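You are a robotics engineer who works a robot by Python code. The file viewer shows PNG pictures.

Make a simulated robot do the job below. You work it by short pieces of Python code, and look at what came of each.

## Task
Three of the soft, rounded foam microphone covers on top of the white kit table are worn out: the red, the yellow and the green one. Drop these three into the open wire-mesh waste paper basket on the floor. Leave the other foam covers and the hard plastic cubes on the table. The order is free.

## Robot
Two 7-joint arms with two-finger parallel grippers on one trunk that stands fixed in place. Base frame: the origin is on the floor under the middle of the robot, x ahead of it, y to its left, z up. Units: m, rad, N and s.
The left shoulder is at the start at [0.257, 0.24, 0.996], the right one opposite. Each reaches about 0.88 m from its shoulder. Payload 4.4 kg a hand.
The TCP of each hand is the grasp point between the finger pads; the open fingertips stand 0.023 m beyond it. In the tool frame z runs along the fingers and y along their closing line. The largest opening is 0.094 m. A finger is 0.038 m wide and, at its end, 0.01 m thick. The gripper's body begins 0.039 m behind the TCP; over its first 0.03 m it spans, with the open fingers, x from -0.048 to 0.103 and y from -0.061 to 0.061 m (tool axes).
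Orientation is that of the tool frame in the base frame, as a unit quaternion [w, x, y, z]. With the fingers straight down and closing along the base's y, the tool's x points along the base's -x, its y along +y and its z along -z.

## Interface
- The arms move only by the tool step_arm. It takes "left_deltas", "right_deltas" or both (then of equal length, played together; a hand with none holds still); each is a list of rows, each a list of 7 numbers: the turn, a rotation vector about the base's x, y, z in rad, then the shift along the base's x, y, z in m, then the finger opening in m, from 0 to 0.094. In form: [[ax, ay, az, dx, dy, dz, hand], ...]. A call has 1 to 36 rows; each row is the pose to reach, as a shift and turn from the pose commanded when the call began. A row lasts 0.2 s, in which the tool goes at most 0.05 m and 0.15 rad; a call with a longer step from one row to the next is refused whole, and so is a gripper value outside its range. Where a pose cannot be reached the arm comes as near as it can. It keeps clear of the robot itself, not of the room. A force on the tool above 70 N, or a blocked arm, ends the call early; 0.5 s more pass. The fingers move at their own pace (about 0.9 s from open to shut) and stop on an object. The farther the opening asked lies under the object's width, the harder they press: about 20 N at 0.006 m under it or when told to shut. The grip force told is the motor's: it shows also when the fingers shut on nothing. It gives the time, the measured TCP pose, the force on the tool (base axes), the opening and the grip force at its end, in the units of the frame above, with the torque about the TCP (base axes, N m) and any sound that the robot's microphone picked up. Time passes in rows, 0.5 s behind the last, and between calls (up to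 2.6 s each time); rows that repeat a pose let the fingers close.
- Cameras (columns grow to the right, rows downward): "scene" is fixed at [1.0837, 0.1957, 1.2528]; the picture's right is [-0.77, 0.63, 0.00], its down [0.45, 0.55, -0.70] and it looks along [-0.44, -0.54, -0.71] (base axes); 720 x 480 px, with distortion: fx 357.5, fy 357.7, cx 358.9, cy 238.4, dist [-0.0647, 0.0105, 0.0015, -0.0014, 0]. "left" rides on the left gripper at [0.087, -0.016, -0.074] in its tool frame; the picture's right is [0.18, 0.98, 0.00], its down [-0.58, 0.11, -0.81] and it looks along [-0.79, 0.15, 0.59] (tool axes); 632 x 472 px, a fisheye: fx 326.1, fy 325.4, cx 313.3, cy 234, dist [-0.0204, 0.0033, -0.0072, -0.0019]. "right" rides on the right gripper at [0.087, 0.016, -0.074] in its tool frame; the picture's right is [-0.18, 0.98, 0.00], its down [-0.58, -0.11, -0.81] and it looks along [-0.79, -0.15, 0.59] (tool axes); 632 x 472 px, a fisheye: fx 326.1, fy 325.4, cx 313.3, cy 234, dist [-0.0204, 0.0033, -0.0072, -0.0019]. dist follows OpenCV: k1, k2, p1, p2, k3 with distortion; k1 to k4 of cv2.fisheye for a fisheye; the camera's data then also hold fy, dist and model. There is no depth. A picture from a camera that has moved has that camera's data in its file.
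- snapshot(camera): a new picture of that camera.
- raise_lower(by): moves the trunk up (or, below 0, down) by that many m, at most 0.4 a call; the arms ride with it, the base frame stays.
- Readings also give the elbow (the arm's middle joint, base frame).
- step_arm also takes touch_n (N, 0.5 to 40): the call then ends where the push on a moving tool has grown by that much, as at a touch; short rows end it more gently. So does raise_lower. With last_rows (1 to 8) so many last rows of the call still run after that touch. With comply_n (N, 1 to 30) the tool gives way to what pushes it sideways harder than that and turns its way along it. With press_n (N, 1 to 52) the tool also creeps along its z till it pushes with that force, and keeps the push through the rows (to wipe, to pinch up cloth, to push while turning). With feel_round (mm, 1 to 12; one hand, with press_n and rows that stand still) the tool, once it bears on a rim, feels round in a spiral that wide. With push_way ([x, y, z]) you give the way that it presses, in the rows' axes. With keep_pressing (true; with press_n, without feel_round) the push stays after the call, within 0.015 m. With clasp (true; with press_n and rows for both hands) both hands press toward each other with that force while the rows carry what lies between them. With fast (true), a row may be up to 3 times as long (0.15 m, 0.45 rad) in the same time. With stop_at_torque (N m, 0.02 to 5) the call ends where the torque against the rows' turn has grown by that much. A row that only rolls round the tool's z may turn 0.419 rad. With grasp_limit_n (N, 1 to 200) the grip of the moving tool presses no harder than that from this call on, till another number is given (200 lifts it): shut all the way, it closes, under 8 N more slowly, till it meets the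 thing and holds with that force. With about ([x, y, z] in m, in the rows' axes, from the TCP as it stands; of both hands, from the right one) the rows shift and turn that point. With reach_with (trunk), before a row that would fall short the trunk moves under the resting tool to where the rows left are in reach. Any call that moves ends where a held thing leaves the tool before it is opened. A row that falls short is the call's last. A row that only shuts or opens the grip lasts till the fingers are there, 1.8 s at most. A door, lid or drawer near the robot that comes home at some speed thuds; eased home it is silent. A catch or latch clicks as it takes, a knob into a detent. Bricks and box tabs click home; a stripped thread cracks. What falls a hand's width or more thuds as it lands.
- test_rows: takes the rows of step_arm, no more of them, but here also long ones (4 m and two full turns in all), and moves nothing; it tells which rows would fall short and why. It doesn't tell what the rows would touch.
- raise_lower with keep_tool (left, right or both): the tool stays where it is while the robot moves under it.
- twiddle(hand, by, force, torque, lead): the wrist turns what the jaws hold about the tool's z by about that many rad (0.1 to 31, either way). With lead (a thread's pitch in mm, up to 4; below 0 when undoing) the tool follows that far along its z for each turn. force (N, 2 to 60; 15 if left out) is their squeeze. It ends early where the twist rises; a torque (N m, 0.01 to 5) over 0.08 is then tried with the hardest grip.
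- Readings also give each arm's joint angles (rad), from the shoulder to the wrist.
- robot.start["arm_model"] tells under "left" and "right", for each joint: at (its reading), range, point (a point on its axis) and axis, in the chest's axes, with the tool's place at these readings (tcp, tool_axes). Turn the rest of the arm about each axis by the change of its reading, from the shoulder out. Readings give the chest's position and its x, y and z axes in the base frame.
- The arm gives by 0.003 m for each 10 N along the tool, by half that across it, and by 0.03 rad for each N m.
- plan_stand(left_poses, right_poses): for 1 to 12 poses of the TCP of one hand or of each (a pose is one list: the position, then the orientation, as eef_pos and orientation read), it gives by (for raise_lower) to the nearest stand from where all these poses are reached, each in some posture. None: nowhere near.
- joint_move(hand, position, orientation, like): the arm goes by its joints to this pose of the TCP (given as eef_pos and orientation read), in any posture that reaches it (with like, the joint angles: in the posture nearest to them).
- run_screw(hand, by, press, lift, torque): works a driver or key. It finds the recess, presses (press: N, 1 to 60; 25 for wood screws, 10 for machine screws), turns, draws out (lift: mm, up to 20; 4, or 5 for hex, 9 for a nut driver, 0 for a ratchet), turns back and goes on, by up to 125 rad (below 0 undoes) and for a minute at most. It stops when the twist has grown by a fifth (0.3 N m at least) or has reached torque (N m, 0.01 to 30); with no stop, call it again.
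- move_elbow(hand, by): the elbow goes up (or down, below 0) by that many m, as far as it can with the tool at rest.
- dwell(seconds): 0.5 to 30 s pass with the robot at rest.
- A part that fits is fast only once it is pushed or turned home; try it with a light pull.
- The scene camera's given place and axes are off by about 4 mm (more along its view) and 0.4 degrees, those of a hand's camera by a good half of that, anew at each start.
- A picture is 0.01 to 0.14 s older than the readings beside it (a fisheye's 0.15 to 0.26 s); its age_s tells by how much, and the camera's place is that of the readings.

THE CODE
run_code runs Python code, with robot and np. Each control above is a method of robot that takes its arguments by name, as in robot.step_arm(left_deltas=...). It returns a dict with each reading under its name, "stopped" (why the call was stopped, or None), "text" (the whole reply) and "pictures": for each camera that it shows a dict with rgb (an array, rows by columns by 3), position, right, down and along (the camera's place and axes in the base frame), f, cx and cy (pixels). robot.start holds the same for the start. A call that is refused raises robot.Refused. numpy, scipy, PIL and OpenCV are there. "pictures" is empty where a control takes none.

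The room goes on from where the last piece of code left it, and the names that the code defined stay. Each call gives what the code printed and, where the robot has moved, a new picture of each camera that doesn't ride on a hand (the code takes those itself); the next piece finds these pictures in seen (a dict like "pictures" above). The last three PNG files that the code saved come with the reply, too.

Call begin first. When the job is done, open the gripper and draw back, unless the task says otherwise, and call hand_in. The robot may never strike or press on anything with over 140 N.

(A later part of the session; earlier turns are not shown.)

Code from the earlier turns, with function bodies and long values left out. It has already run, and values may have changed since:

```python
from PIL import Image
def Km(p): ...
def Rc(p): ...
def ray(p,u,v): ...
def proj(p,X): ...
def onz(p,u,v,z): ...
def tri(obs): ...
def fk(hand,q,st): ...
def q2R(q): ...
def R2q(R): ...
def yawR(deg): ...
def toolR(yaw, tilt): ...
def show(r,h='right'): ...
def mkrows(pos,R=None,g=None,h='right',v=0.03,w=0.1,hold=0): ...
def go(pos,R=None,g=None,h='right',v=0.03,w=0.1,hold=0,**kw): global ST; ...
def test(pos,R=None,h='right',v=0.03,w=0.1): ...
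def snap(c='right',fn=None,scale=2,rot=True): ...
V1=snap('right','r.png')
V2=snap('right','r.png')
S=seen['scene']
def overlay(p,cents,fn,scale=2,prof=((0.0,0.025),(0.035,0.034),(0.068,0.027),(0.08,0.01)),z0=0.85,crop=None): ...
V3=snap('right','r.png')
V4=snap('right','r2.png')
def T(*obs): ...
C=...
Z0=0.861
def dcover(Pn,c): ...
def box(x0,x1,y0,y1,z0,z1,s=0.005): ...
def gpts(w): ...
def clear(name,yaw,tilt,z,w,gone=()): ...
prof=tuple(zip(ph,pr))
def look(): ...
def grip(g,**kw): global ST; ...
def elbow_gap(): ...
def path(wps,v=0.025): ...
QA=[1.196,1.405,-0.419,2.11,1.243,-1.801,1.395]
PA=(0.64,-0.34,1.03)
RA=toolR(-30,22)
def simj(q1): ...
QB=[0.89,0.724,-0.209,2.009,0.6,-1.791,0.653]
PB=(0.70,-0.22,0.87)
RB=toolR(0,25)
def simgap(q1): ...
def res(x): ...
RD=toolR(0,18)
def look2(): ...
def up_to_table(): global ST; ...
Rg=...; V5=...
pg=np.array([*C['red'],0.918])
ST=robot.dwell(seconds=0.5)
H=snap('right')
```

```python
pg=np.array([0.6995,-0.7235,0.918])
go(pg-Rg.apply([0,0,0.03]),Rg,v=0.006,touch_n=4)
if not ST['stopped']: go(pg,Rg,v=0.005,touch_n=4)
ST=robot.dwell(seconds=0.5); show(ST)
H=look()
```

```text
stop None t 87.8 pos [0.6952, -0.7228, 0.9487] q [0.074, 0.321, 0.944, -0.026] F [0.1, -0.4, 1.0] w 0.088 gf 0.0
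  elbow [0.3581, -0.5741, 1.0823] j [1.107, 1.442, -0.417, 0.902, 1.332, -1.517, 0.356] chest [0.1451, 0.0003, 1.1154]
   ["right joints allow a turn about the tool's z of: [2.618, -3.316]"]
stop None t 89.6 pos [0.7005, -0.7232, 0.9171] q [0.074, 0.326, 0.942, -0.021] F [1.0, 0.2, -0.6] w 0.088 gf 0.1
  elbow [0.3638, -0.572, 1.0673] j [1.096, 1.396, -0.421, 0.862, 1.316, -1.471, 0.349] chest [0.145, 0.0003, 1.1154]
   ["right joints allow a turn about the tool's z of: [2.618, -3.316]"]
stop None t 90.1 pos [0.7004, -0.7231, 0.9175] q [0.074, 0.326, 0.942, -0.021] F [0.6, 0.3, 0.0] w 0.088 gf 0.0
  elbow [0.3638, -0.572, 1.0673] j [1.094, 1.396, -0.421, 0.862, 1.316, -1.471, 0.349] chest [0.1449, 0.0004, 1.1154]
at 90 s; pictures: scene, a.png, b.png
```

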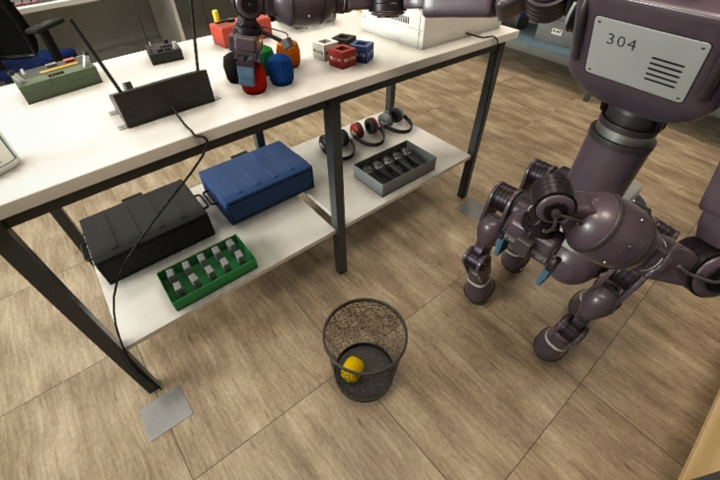

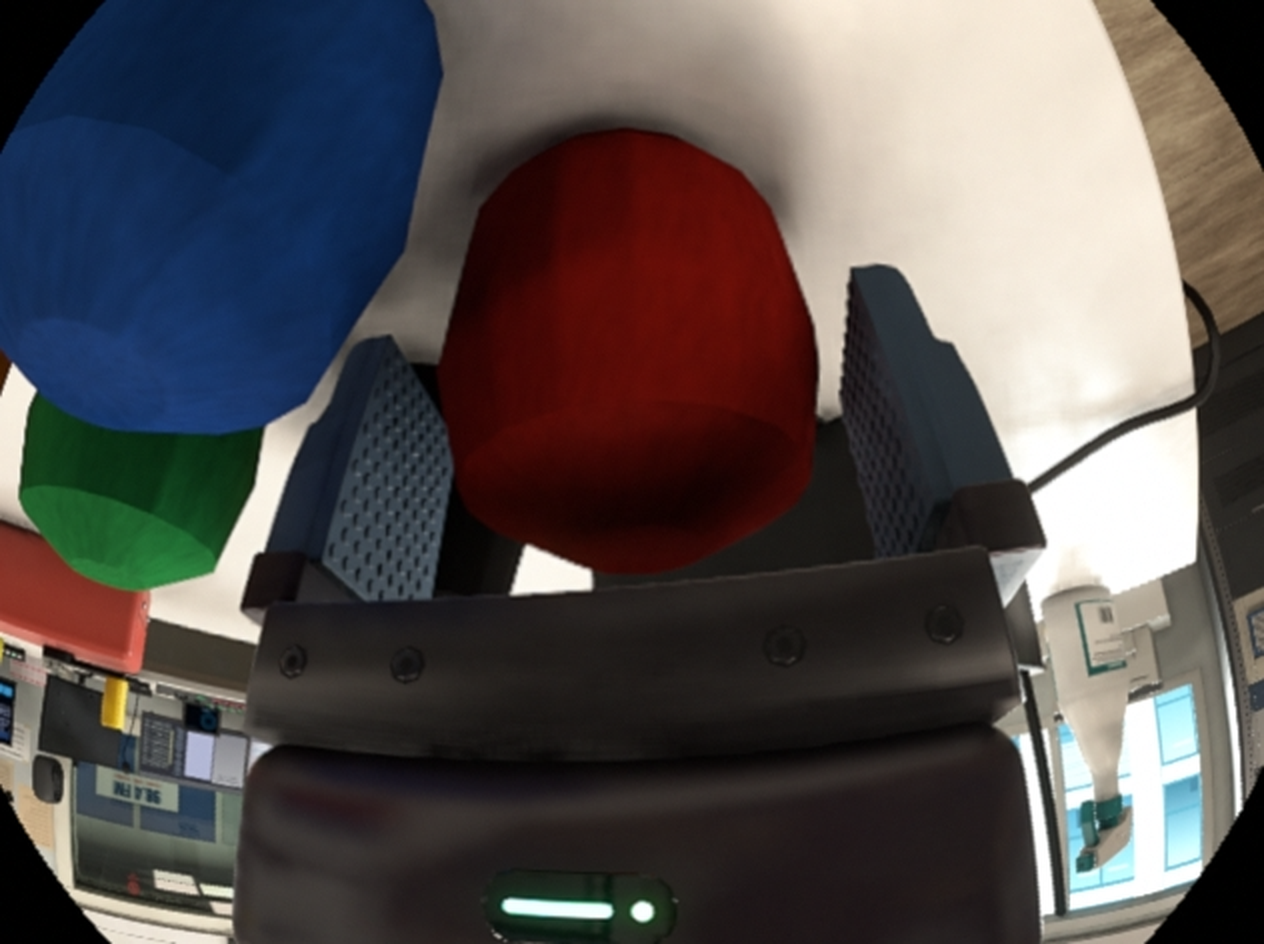

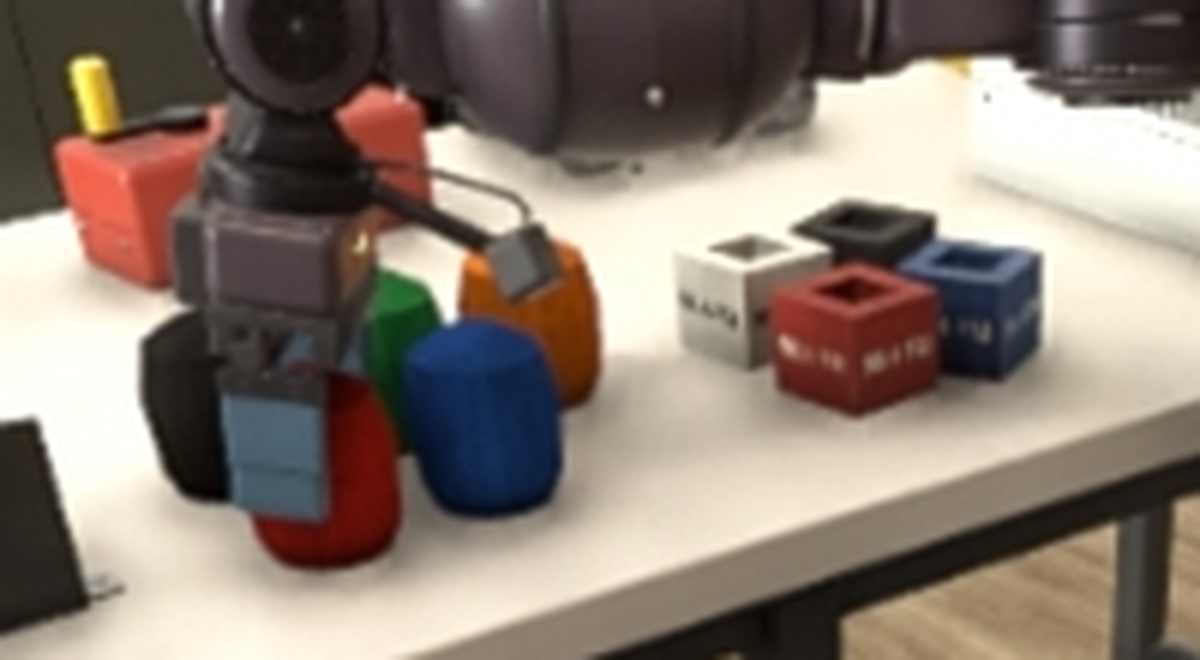

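```python
grip(0.0,grasp_limit_n=7)
ST=robot.dwell(seconds=0.6); show(ST)
go((0.699,-0.718,0.97),Rg,v=0.008)
go((0.69,-0.70,1.025),Rg,v=0.012)
ST=robot.dwell(seconds=0.5); show(ST)
H=look()
```

```text
stop None t 93.4 pos [0.7003, -0.7236, 0.9187] q [0.074, 0.326, 0.942, -0.021] F [-0.1, -0.8, 2.1] w 0.0586 gf 4.4
  elbow [0.3638, -0.572, 1.0673] j [1.094, 1.396, -0.421, 0.864, 1.316, -1.471, 0.349] chest [0.1449, 0.0004, 1.1154]
   ["right joints allow a turn about the tool's z of: [2.618, -3.316]"]
stop None t 94.0 pos [0.7003, -0.7235, 0.9188] q [0.074, 0.327, 0.942, -0.021] F [-0.6, 0.2, 0.3] w 0.0574 gf 5.0
  elbow [0.3638, -0.572, 1.0673] j [1.094, 1.396, -0.421, 0.864, 1.316, -1.471, 0.351] chest [0.1449, 0.0004, 1.1154]
stop None t 95.9 pos [0.6991, -0.7159, 0.9702] q [0.077, 0.324, 0.942, -0.029] F [-0.5, -0.3, -0.3] w 0.0562 gf 5.3
  elbow [0.3585, -0.5755, 1.0895] j [1.131, 1.452, -0.403, 0.932, 1.314, -1.555, 0.384] chest [0.1448, 0.0003, 1.1154]
   ["right joints allow a turn about the tool's z of: [2.618, -3.316]"]
stop None t 97.4 pos [0.691, -0.6999, 1.0242] q [0.072, 0.324, 0.943, -0.028] F [0.7, 0.4, -0.2] w 0.0562 gf 6.0
  elbow [0.3452, -0.5804, 1.1135] j [1.166, 1.517, -0.405, 1.012, 1.353, -1.644, 0.435] chest [0.1449, -0.0014, 1.118]
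   ["right joints allow a turn about the tool's z of: [2.618, -3.316]"]
stop None t 97.9 pos [0.6908, -0.6999, 1.0243] q [0.072, 0.324, 0.943, -0.028] F [-0.1, 0.0, -0.1] w 0.0562 gf 6.0
  elbow [0.3452, -0.5804, 1.1135] j [1.166, 1.517, -0.405, 1.012, 1.353, -1.644, 0.435] chest [0.1447, -0.0013, 1.1181]
at 98 s; pictures: scene, a.png, b.png
```

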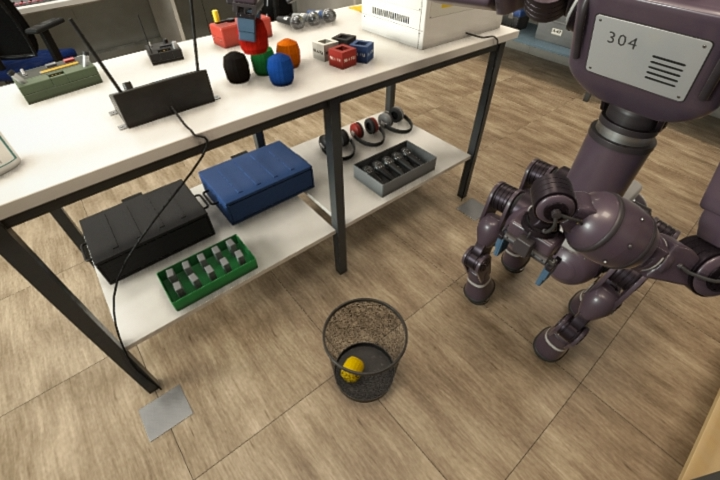

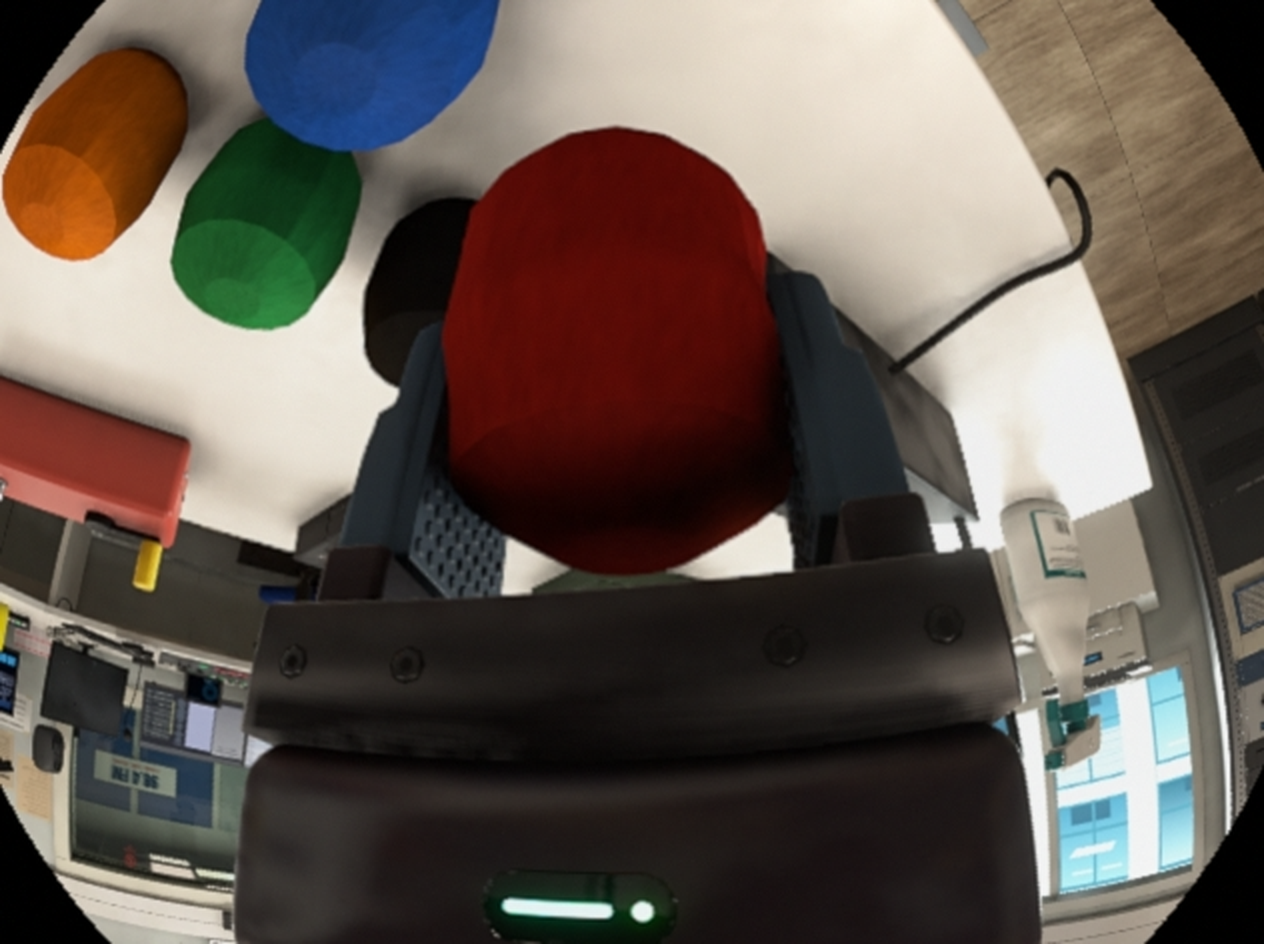

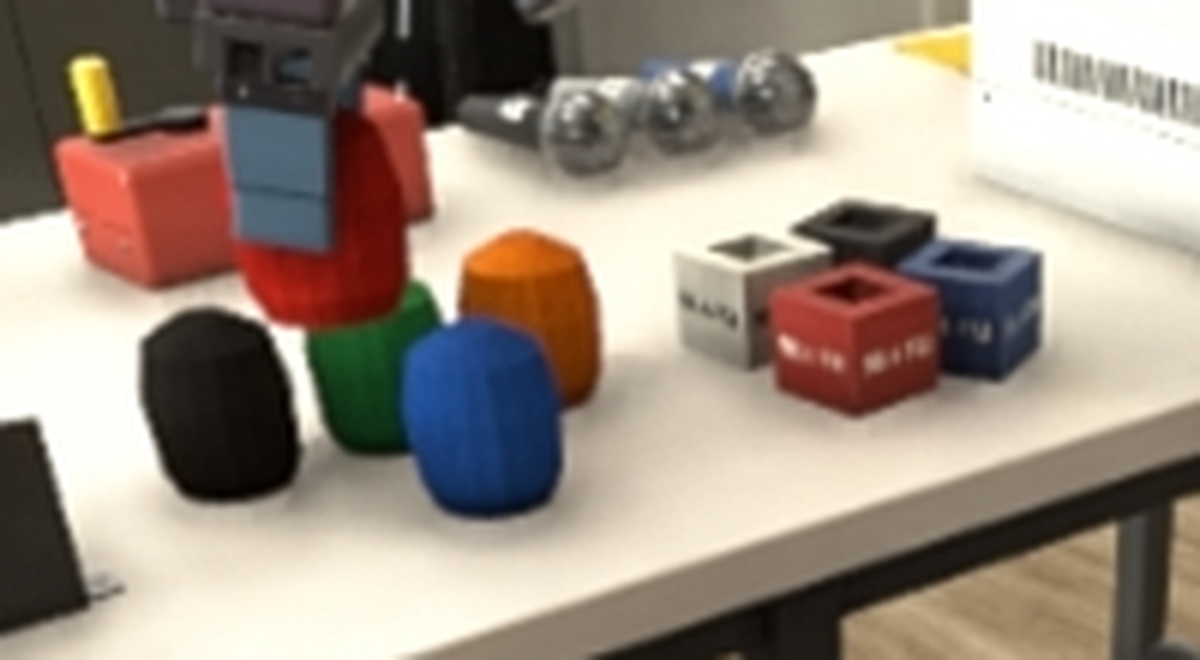

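```python
def to_basket():
    global ST
    if not path([((0.65,-0.50,1.04),toolR(-38,14))]): return False
    if not simj(QA): return False
    ST=robot.joint_move(hand='right',position=list(PA),orientation=R2q(RA),like=QA); show(ST)
    g=simgap(QB); print(g)
    if ST['stopped'] or g.min()<0.105: return False
    ST=robot.joint_move(hand='right',position=list(PB),orientation=R2q(RB),like=QB); show(ST)
    if not path([((0.71,-0.22,0.78),toolR(0,22)),((0.71,-0.22,0.66),toolR(0,20))]): return False
    ST=robot.raise_lower(by=-0.11); show(ST)
    if ST['stopped']: return False
    go((0.715,-0.213,0.42),RD,v=0.025)
    go((0.712,-0.21,0.32),RD,v=0.015)
    ST=robot.dwell(seconds=0.5)
    return True
print(to_basket())
snap('right','a.png')
Image.fromarray(snap('scene')['rgb']).crop((280,240,460,420)).resize((900,900),Image.LANCZOS).save('b.png')
```

```text
stop None t 100.1 pos [0.6479, -0.501, 1.0399] q [0.118, 0.324, 0.938, -0.04] F [0.8, 0.4, 0.3] w 0.0562 gf 5.3
  elbow [0.2947, -0.5977, 1.1512] j [0.935, 1.684, -0.291, 1.791, 1.478, -1.583, 1.103] chest [0.1462, -0.0002, 1.117]
   ["right joints allow a turn about the tool's z of: [1.92, -4.014]"]
   link gap 0.284
0.0 [ 0.2951 -0.5987  1.1495] [ 0.6479 -0.5011  1.0388] [ 0.1933 -0.1515 -0.9693]
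0.12 [ 0.3034 -0.5971  1.1397] [ 0.6484 -0.4814  1.0341] [ 0.1965 -0.1543 -0.9682]
0.25 [ 0.3123 -0.5948  1.1303] [ 0.6485 -0.4615  1.0305] [ 0.2033 -0.1582 -0.9662]
0.38 [ 0.3217 -0.5917  1.1214] [ 0.6483 -0.4413  1.028 ] [ 0.2138 -0.1629 -0.9632]
0.5 [ 0.3315 -0.588   1.113 ] [ 0.6476 -0.421   1.0267] [ 0.2279 -0.168  -0.959 ]
0.62 [ 0.3417 -0.5836  1.1052] [ 0.6464 -0.4006  1.0264] [ 0.2458 -0.1731 -0.9537]
0.75 [ 0.3523 -0.5785  1.0979] [ 0.6446 -0.3802  1.0271] [ 0.2673 -0.1779 -0.947 ]
0.88 [ 0.3631 -0.5728  1.0913] [ 0.6421 -0.3599  1.0288] [ 0.2922 -0.182  -0.9389]
1.0 [ 0.3741 -0.5664  1.0854] [ 0.639  -0.3398  1.0314] [ 0.3204 -0.1849 -0.929 ]
stop None t 102.1 pos [0.6397, -0.3411, 1.031] q [0.184, 0.254, 0.948, -0.048] F [0.9, -0.5, -0.6] w 0.0562 gf 5.9
  elbow [0.3731, -0.5682, 1.0883] j [1.201, 1.415, -0.433, 2.11, 1.241, -1.785, 1.398] chest [0.1461, -0.0002, 1.1171]
[0.2274 0.2043 0.1817 0.1602 0.1409 0.1251 0.1148 0.1116 0.1163 0.1278
 0.1442]
stop None t 104.1 pos [0.6996, -0.2199, 0.87] q [0.216, 0.001, 0.976, -0.001] F [-0.1, -0.2, -0.4] w 0.0562 gf 6.1
  elbow [0.4129, -0.477, 0.9236] j [1.059, 0.92, -0.511, 1.955, 0.763, -1.614, 0.89] chest [0.1458, -0.0, 1.1171]
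stop None t 105.5 pos [0.7073, -0.2212, 0.781] q [0.191, -0.002, 0.982, 0.0] F [-0.2, -0.2, 0.0] w 0.0562 gf 5.5
  elbow [0.398, -0.4648, 0.8959] j [0.99, 0.852, -0.579, 1.806, 0.688, -1.475, 0.833] chest [0.1461, -0.0, 1.117]
   ["right joints allow a turn about the tool's z of: [3.142, -4.363]"]
   link gap 0.127
stop None t 107.0 pos [0.7096, -0.218, 0.6595] q [0.176, 0.002, 0.984, 0.001] F [-0.2, 1.1, -0.6] w 0.0562 gf 6.0
  elbow [0.3843, -0.4291, 0.8543] j [0.929, 0.737, -0.67, 1.559, 0.583, -1.257, 0.785] chest [0.1459, -0.0001, 1.1172]
   ["right joints allow a turn about the tool's z of: [2.967, -5.061]"]
   link gap 0.153
stop None t 108.9 pos [0.7144, -0.2194, 0.5498] q [0.176, 0.002, 0.984, 0.001] F [0.6, 0.5, -1.2] w 0.0562 gf 5.8
  elbow [0.3735, -0.4148, 0.671] j [0.986, 0.674, -0.305, 1.826, 0.384, -1.454, 0.646] chest [0.2226, 0.0004, 1.0066]
stop None t 110.6 pos [0.7129, -0.2138, 0.4193] q [0.156, 0.001, 0.988, 0.0] F [0.4, 0.0, -1.5] w 0.0562 gf 5.5
  elbow [0.3643, -0.3764, 0.6498] j [0.991, 0.56, -0.38, 1.457, 0.305, -1.161, 0.59] chest [0.2225, 0.0005, 1.0065]
   ["right joints allow a turn about the tool's z of: [1.047, -5.236]"]
stop None t 112.4 pos [0.7121, -0.2092, 0.3214] q [0.156, -0.003, 0.988, 0.002] F [0.1, 0.2, -1.5] w 0.0562 gf 5.9
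  elbow [0.3834, -0.3272, 0.6409] j [1.061, 0.45, -0.417, 1.072, 0.269, -0.876, 0.536] chest [0.2226, 0.0004, 1.0065]
   ["right joints allow a turn about the tool's z of: [0.873, -5.411]"]
True
at 113 s; pictures: scene, a.png, b.png
```

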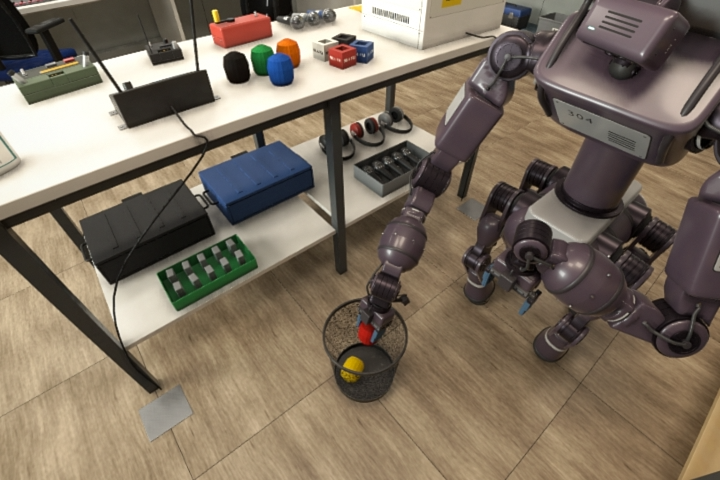

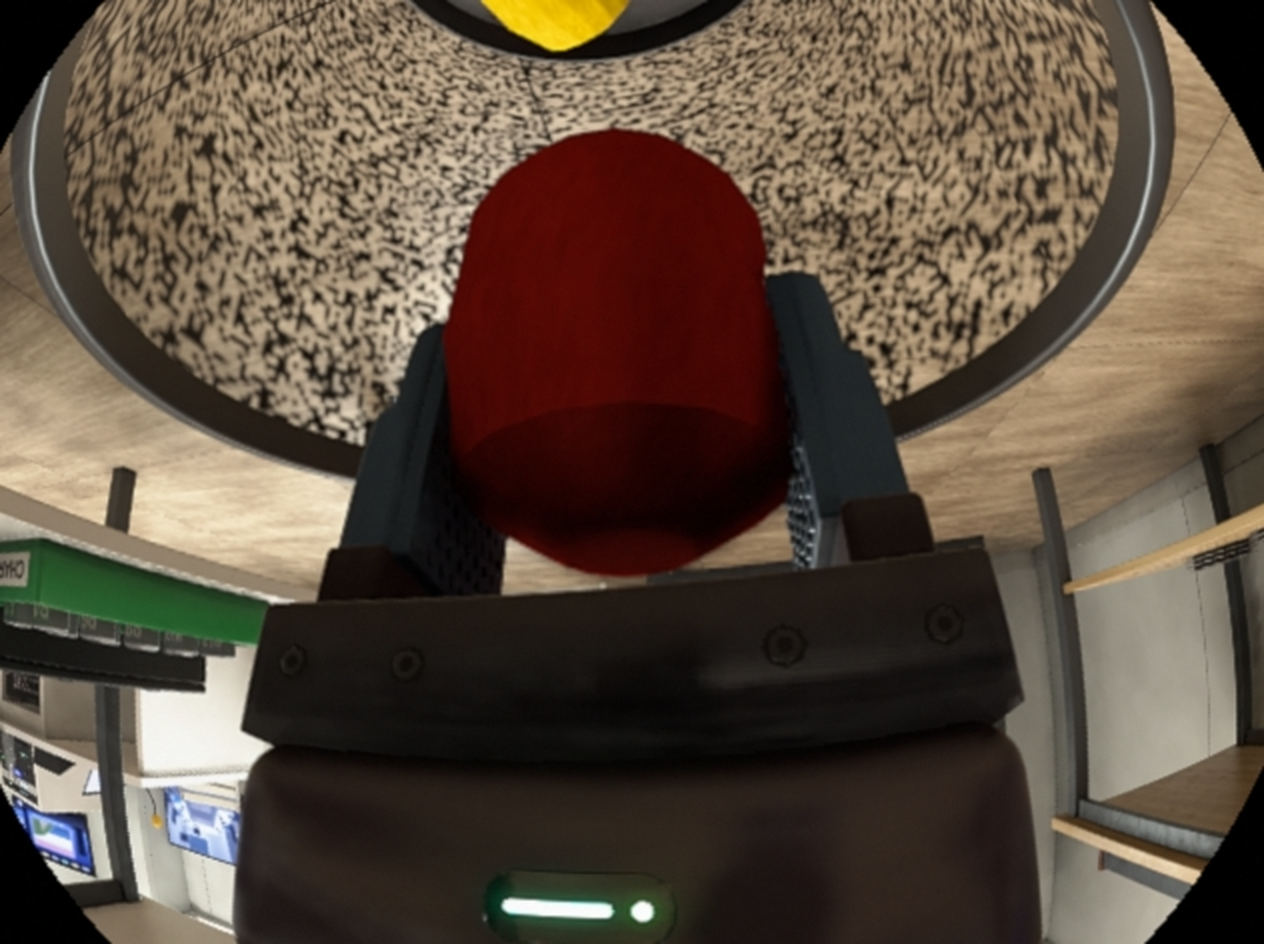

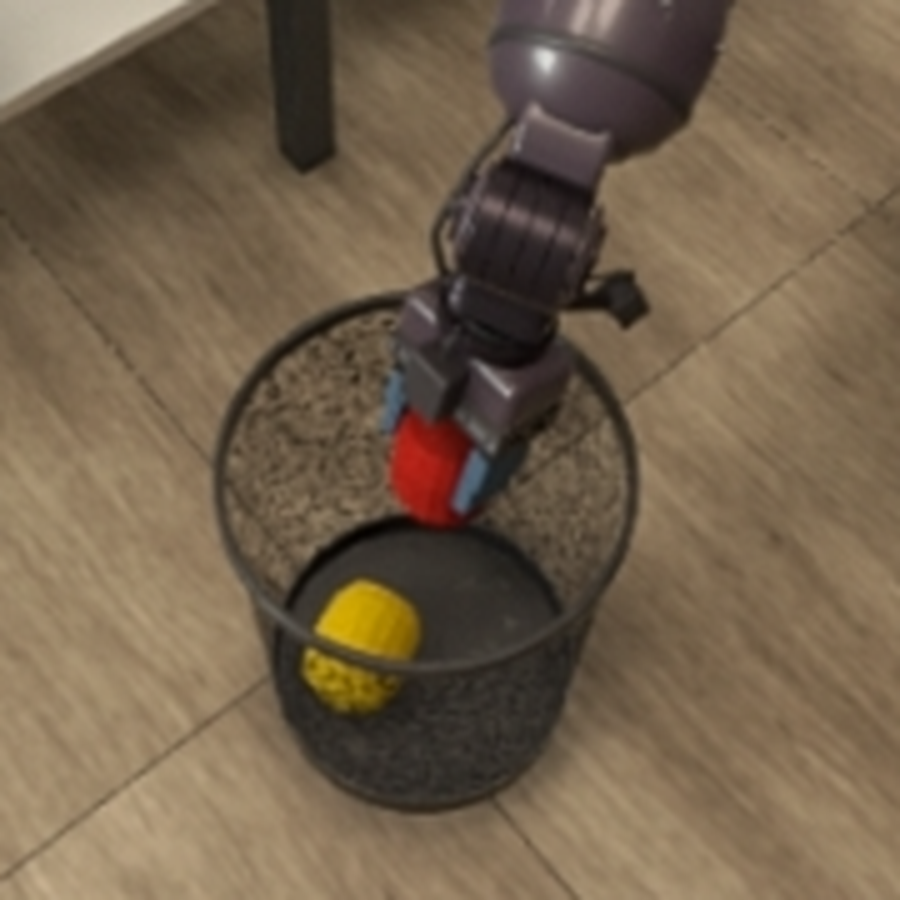

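```python
grip(0.094)
ST=robot.dwell(seconds=1); show(ST)
go((0.71,-0.22,0.555),toolR(0,20),v=0.03)
Image.fromarray(snap('scene')['rgb']).crop((280,240,460,420)).resize((900,900),Image.LANCZOS).save('c.png')
if up_to_table():
    Rg=toolR(-36,9); pg=np.array([0.615,-0.8215,0.919])
    C['green']=tuple(pg[:2])
    print(clear('green',-36,9,0.919,0.087,('red','yellow')))
    test(pg-Rg.apply([0,0,0.075]),Rg)
    if path([((0.60,-0.72,1.03),Rg)]):
        go(pg-Rg.apply([0,0,0.075]),Rg,g=0.087,v=0.015,hold=3)
        ST=robot.dwell(seconds=0.5)
        H=snap('right')
        overlay(H,[C[k] for k in C if k not in('yellow','red')],'a.png',2,prof=prof,z0=Z0+0.002)
        Image.fromarray(snap('scene')['rgb']).crop((160,0,360,110)).resize((1200,660),Image.LANCZOS).save('b.png')
```

```text
stop None t 114.8 pos [0.7121, -0.2083, 0.3208] q [0.156, -0.003, 0.988, 0.002] F [0.1, -0.1, -0.3] w 0.0935 gf 0.0
  elbow [0.3827, -0.3303, 0.6397] j [1.061, 0.45, -0.417, 1.072, 0.267, -0.878, 0.536] chest [0.2227, 0.0004, 1.0065]
   ["right joints allow a turn about the tool's z of: [0.873, -5.411]"]
stop None t 115.8 pos [0.7119, -0.2083, 0.3207] q [0.156, -0.003, 0.988, 0.002] F [-0.4, 0.2, 0.5] w 0.0935 gf 0.0
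  elbow [0.3827, -0.3303, 0.6397] j [1.061, 0.45, -0.417, 1.072, 0.267, -0.878, 0.536] chest [0.2226, 0.0004, 1.0065]
stop None t 117.9 pos [0.7112, -0.222, 0.5554] q [0.173, -0.001, 0.985, -0.001] F [0.3, -0.5, -0.2] w 0.0935 gf 0.0
  elbow [0.3723, -0.4147, 0.6676] j [0.981, 0.674, -0.293, 1.845, 0.384, -1.475, 0.637] chest [0.2241, -0.0002, 1.006]
   ["right joints allow a turn about the tool's z of: [1.222, -5.061]"]
stop None t 119.8 pos [0.712, -0.221, 0.6632] q [0.172, 0.002, 0.985, -0.002] F [0.6, -1.2, -0.3] w 0.0935 gf 0.0
  elbow [0.344, -0.3658, 0.7876] j [0.792, 0.466, -0.284, 1.559, 0.346, -1.421, 0.478] chest [0.1468, -0.0001, 1.1163]
stop None t 121.2 pos [0.7088, -0.2191, 0.7689] q [0.189, -0.003, 0.982, -0.001] F [0.7, -0.4, 0.0] w 0.0935 gf 0.0
  elbow [0.3609, -0.3773, 0.8051] j [0.845, 0.517, -0.227, 1.778, 0.398, -1.649, 0.504] chest [0.146, 0.0003, 1.117]
   ["right joints allow a turn about the tool's z of: [2.094, -4.189]"]
   link gap 0.207
stop None t 122.7 pos [0.6999, -0.2177, 0.8704] q [0.217, 0.001, 0.976, 0.001] F [-0.5, -0.2, 0.8] w 0.0935 gf 0.0
  elbow [0.3936, -0.383, 0.8302] j [0.934, 0.55, -0.157, 1.948, 0.454, -1.857, 0.548] chest [0.146, 0.0001, 1.117]
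   ["right joints allow a turn about the tool's z of: [2.269, -4.189]"]
   link gap 0.203
[0.2025 0.1778 0.1546 0.136  0.1253 0.1245 0.1337 0.1507 0.1728 0.1978
 0.2242]
stop None t 125.5 pos [0.6395, -0.3399, 1.0306] q [0.185, 0.255, 0.948, -0.049] F [-0.4, -0.6, 0.5] w 0.0935 gf 0.0
  elbow [0.3744, -0.5661, 1.0805] j [1.187, 1.395, -0.405, 2.11, 1.229, -1.808, 1.395] chest [0.1465, 0.0005, 1.1157]
stop None t 127.2 pos [0.6197, -0.4806, 1.0397] q [0.098, 0.322, 0.941, -0.034] F [-0.8, 0.0, 0.1] w 0.0935 gf 0.1
  elbow [0.2755, -0.5977, 1.1761] j [0.86, 1.78, -0.269, 1.888, 1.588, -1.525, 1.162] chest [0.1461, 0.0006, 1.116]
   ["right joints allow a turn about the tool's z of: [1.745, -4.014]"]
   link gap 0.305
{'blue': (8, 13), 'green': (8, 18), 'orange': (14, 8), 'black': (12, 32)}
every row is in reach
stop None t 129.6 pos [0.6016, -0.7208, 1.0297] q [0.073, 0.307, 0.949, -0.022] F [-0.2, 0.3, -0.6] w 0.0935 gf 0.0
  elbow [0.2539, -0.595, 1.2177] j [0.684, 1.925, -0.442, 1.258, 1.894, -1.314, 0.391] chest [0.1461, 0.0008, 1.116]
   ["right joints allow a turn about the tool's z of: [2.443, -3.316]"]
   link gap 0.272
stop None t 131.7 pos [0.6061, -0.8118, 0.9916] q [0.074, 0.311, 0.947, -0.027] F [0.5, -0.6, -0.3] w 0.0873 gf 0.0
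  elbow [0.3004, -0.5955, 1.1341] j [0.941, 1.653, -0.449, 0.82, 1.604, -1.457, 0.119] chest [0.146, 0.0005, 1.1161]
   ["right joints allow a turn about the tool's z of: [2.793, -2.967]"]
at 132 s; pictures: scene, c.png, a.png, b.png
```

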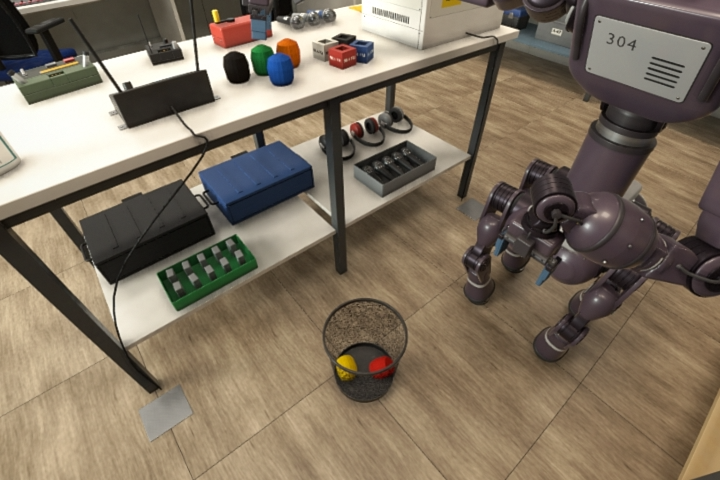

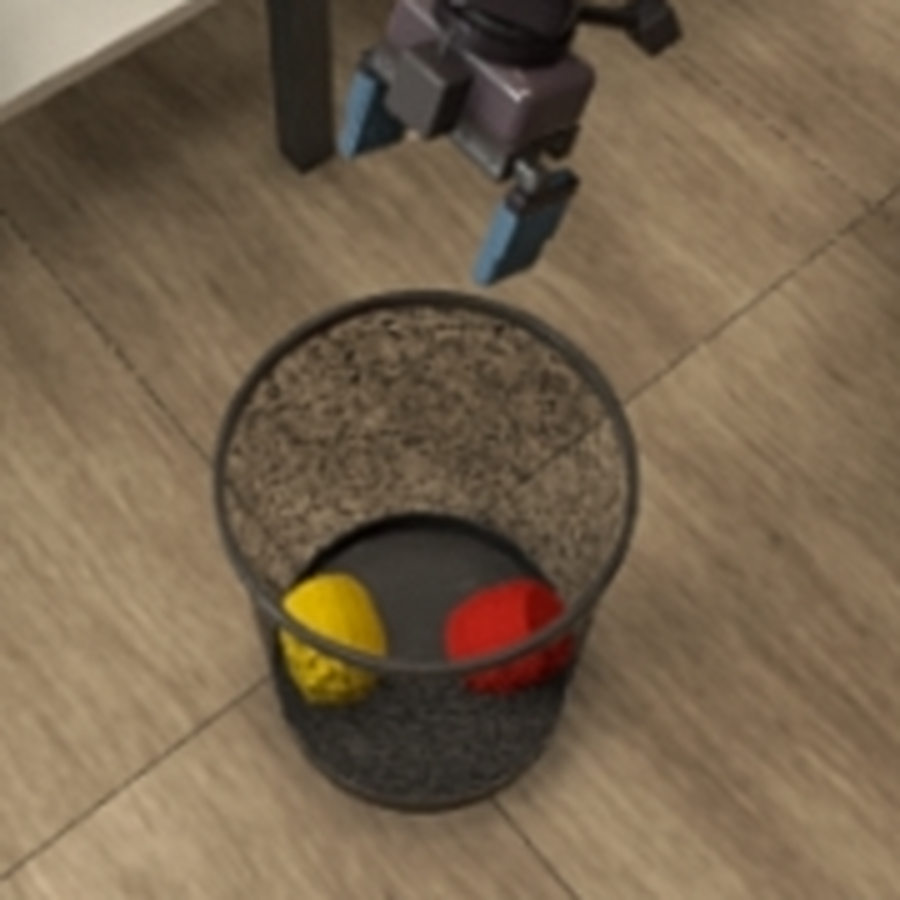

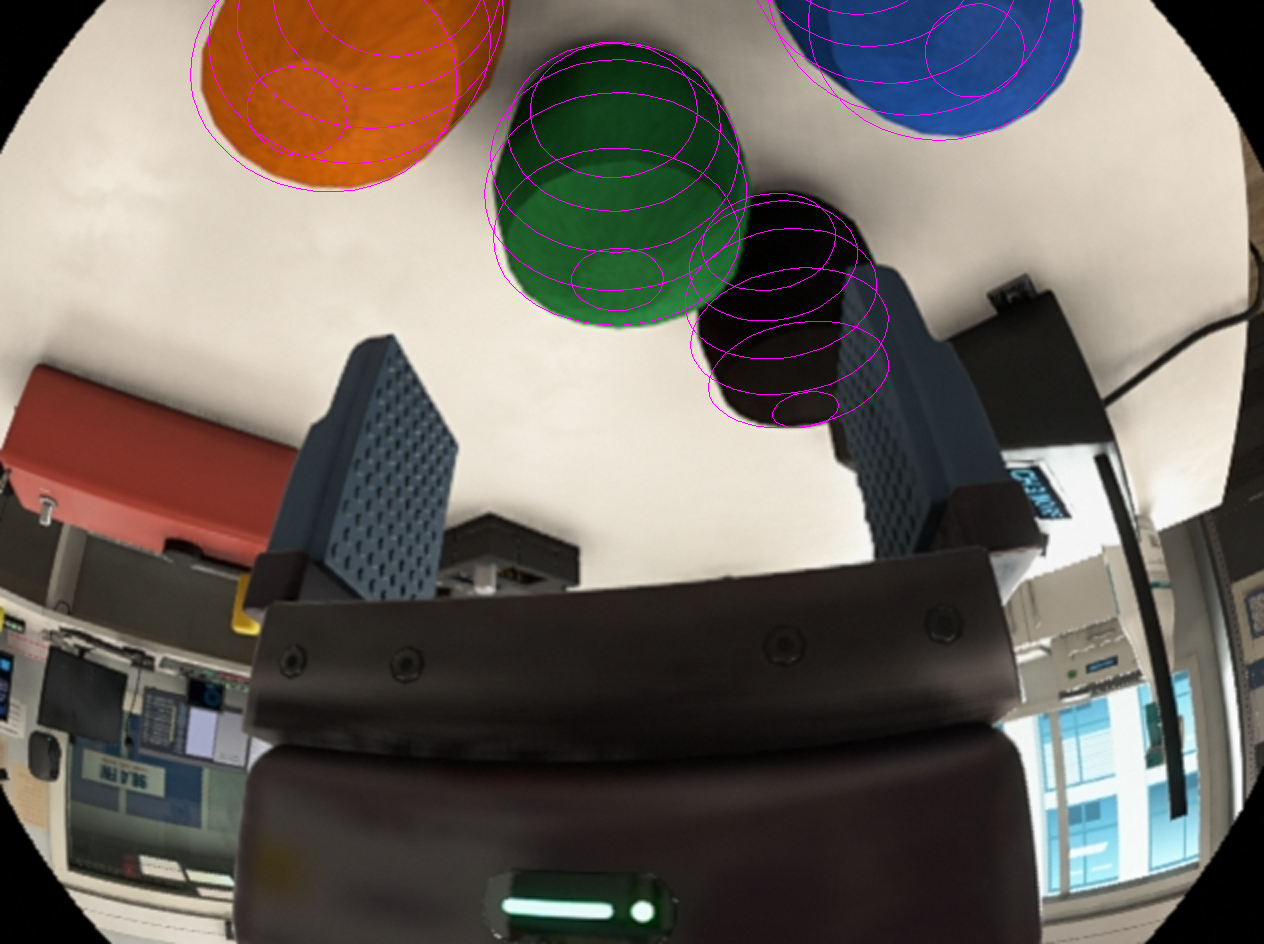

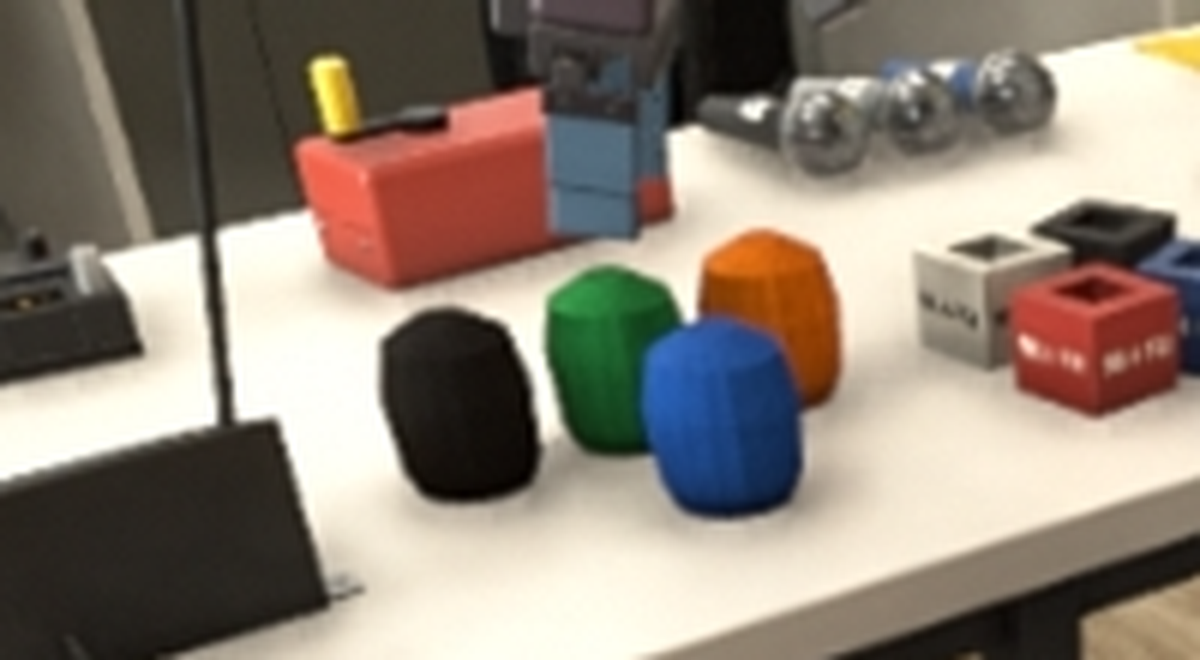

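```python
pg=np.array([0.6155,-0.821,0.918])
go(pg-Rg.apply([0,0,0.035]),Rg,v=0.006,touch_n=4)
if not ST['stopped']: go(pg,Rg,v=0.005,touch_n=4)
ST=robot.dwell(seconds=0.5); show(ST)
H=look()
```

```text
stop None t 134.3 pos [0.6109, -0.8188, 0.9532] q [0.075, 0.307, 0.948, -0.026] F [0.2, -0.7, 0.8] w 0.0873 gf 0.0
  elbow [0.3112, -0.5942, 1.1132] j [0.946, 1.588, -0.457, 0.757, 1.573, -1.415, 0.077] chest [0.146, 0.0006, 1.1161]
   ["right joints allow a turn about the tool's z of: [2.793, -2.967]"]
stop None t 136.4 pos [0.6145, -0.8212, 0.9168] q [0.078, 0.308, 0.948, -0.022] F [0.0, 0.2, -0.7] w 0.0873 gf 0.0
  elbow [0.3228, -0.5909, 1.0928] j [0.949, 1.525, -0.461, 0.7, 1.55, -1.372, 0.045] chest [0.1459, -0.0006, 1.1162]
   ["right joints allow a turn about the tool's z of: [2.967, -2.967]"]
stop None t 136.9 pos [0.6144, -0.8213, 0.9167] q [0.077, 0.308, 0.948, -0.021] F [-0.1, 0.8, 0.2] w 0.0873 gf 0.0
  elbow [0.3228, -0.5909, 1.0928] j [0.949, 1.527, -0.461, 0.7, 1.552, -1.374, 0.045] chest [0.146, -0.0006, 1.1162]
at 137 s; pictures: scene, a.png, b.png
```

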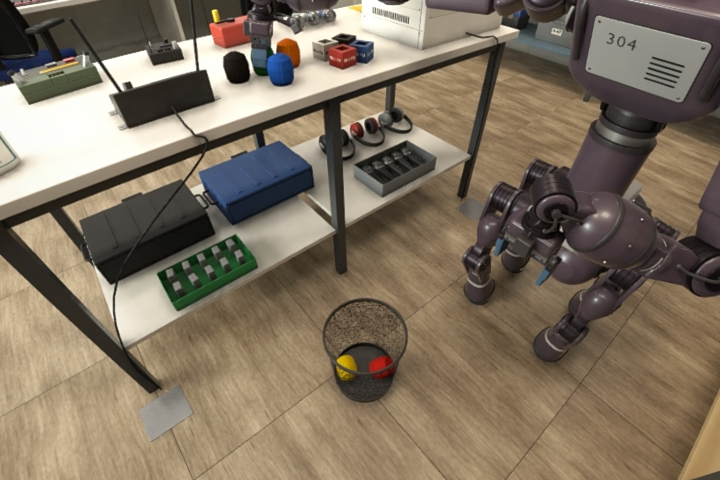

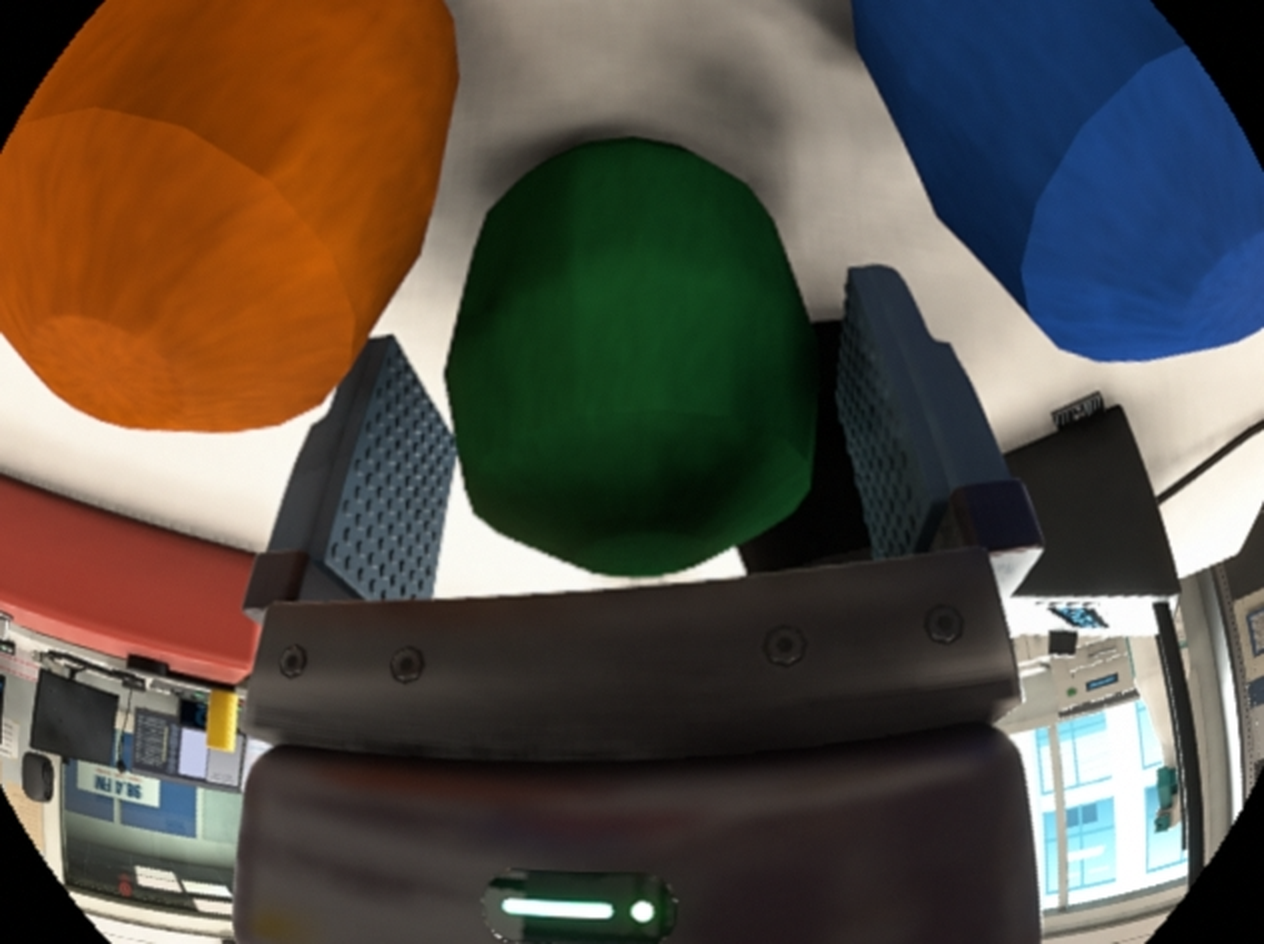

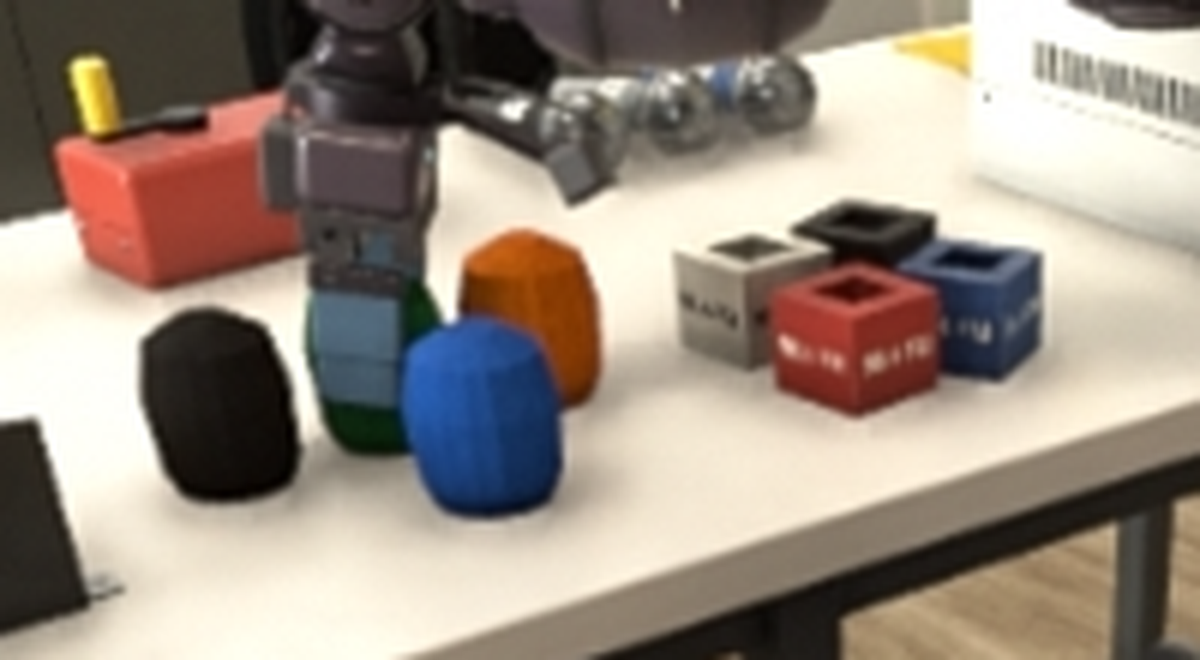

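```python
grip(0.0,grasp_limit_n=7)
ST=robot.dwell(seconds=0.6); show(ST)
test((0.612,-0.812,1.04),Rg)
go((0.614,-0.82,0.98),Rg,v=0.008)
go((0.612,-0.812,1.04),Rg,v=0.012)
ST=robot.dwell(seconds=0.5); show(ST)
H=look()
```

```text
stop None t 140.4 pos [0.6145, -0.8211, 0.9171] q [0.077, 0.308, 0.948, -0.021] F [-0.1, -0.1, 0.4] w 0.0583 gf 5.2
  elbow [0.3198, -0.5936, 1.0897] j [0.948, 1.527, -0.461, 0.7, 1.552, -1.374, 0.047] chest [0.146, -0.0006, 1.1162]
   ["right joints allow a turn about the tool's z of: [2.967, -2.967]"]
stop None t 141.0 pos [0.6145, -0.8211, 0.9171] q [0.077, 0.308, 0.948, -0.021] F [1.1, -0.9, 0.6] w 0.0575 gf 5.7
  elbow [0.3198, -0.5936, 1.0897] j [0.948, 1.527, -0.459, 0.7, 1.552, -1.374, 0.047] chest [0.146, -0.0006, 1.1162]
every row is in reach
stop None t 143.3 pos [0.6132, -0.8206, 0.9821] q [0.075, 0.306, 0.949, -0.025] F [0.2, -0.3, -0.1] w 0.0565 gf 5.8
  elbow [0.3242, -0.5921, 1.1208] j [1.033, 1.585, -0.45, 0.712, 1.515, -1.482, 0.052] chest [0.146, -0.0006, 1.1161]
   ["right joints allow a turn about the tool's z of: [2.967, -2.967]"]
stop None t 144.7 pos [0.6107, -0.8116, 1.0405] q [0.075, 0.312, 0.947, -0.027] F [-0.1, 0.0, 0.0] w 0.0565 gf 5.5
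  elbow [0.3184, -0.5926, 1.1455] j [1.108, 1.639, -0.436, 0.75, 1.485, -1.585, 0.086] chest [0.1459, -0.0006, 1.1162]
   ["right joints allow a turn about the tool's z of: [2.793, -2.967]"]
stop None t 145.2 pos [0.6108, -0.8117, 1.0401] q [0.075, 0.312, 0.947, -0.027] F [0.8, 0.4, -0.2] w 0.0565 gf 5.5
  elbow [0.3184, -0.5926, 1.1455] j [1.108, 1.639, -0.436, 0.75, 1.485, -1.585, 0.086] chest [0.146, -0.0006, 1.1162]
at 145 s; pictures: scene, a.png, b.png
```

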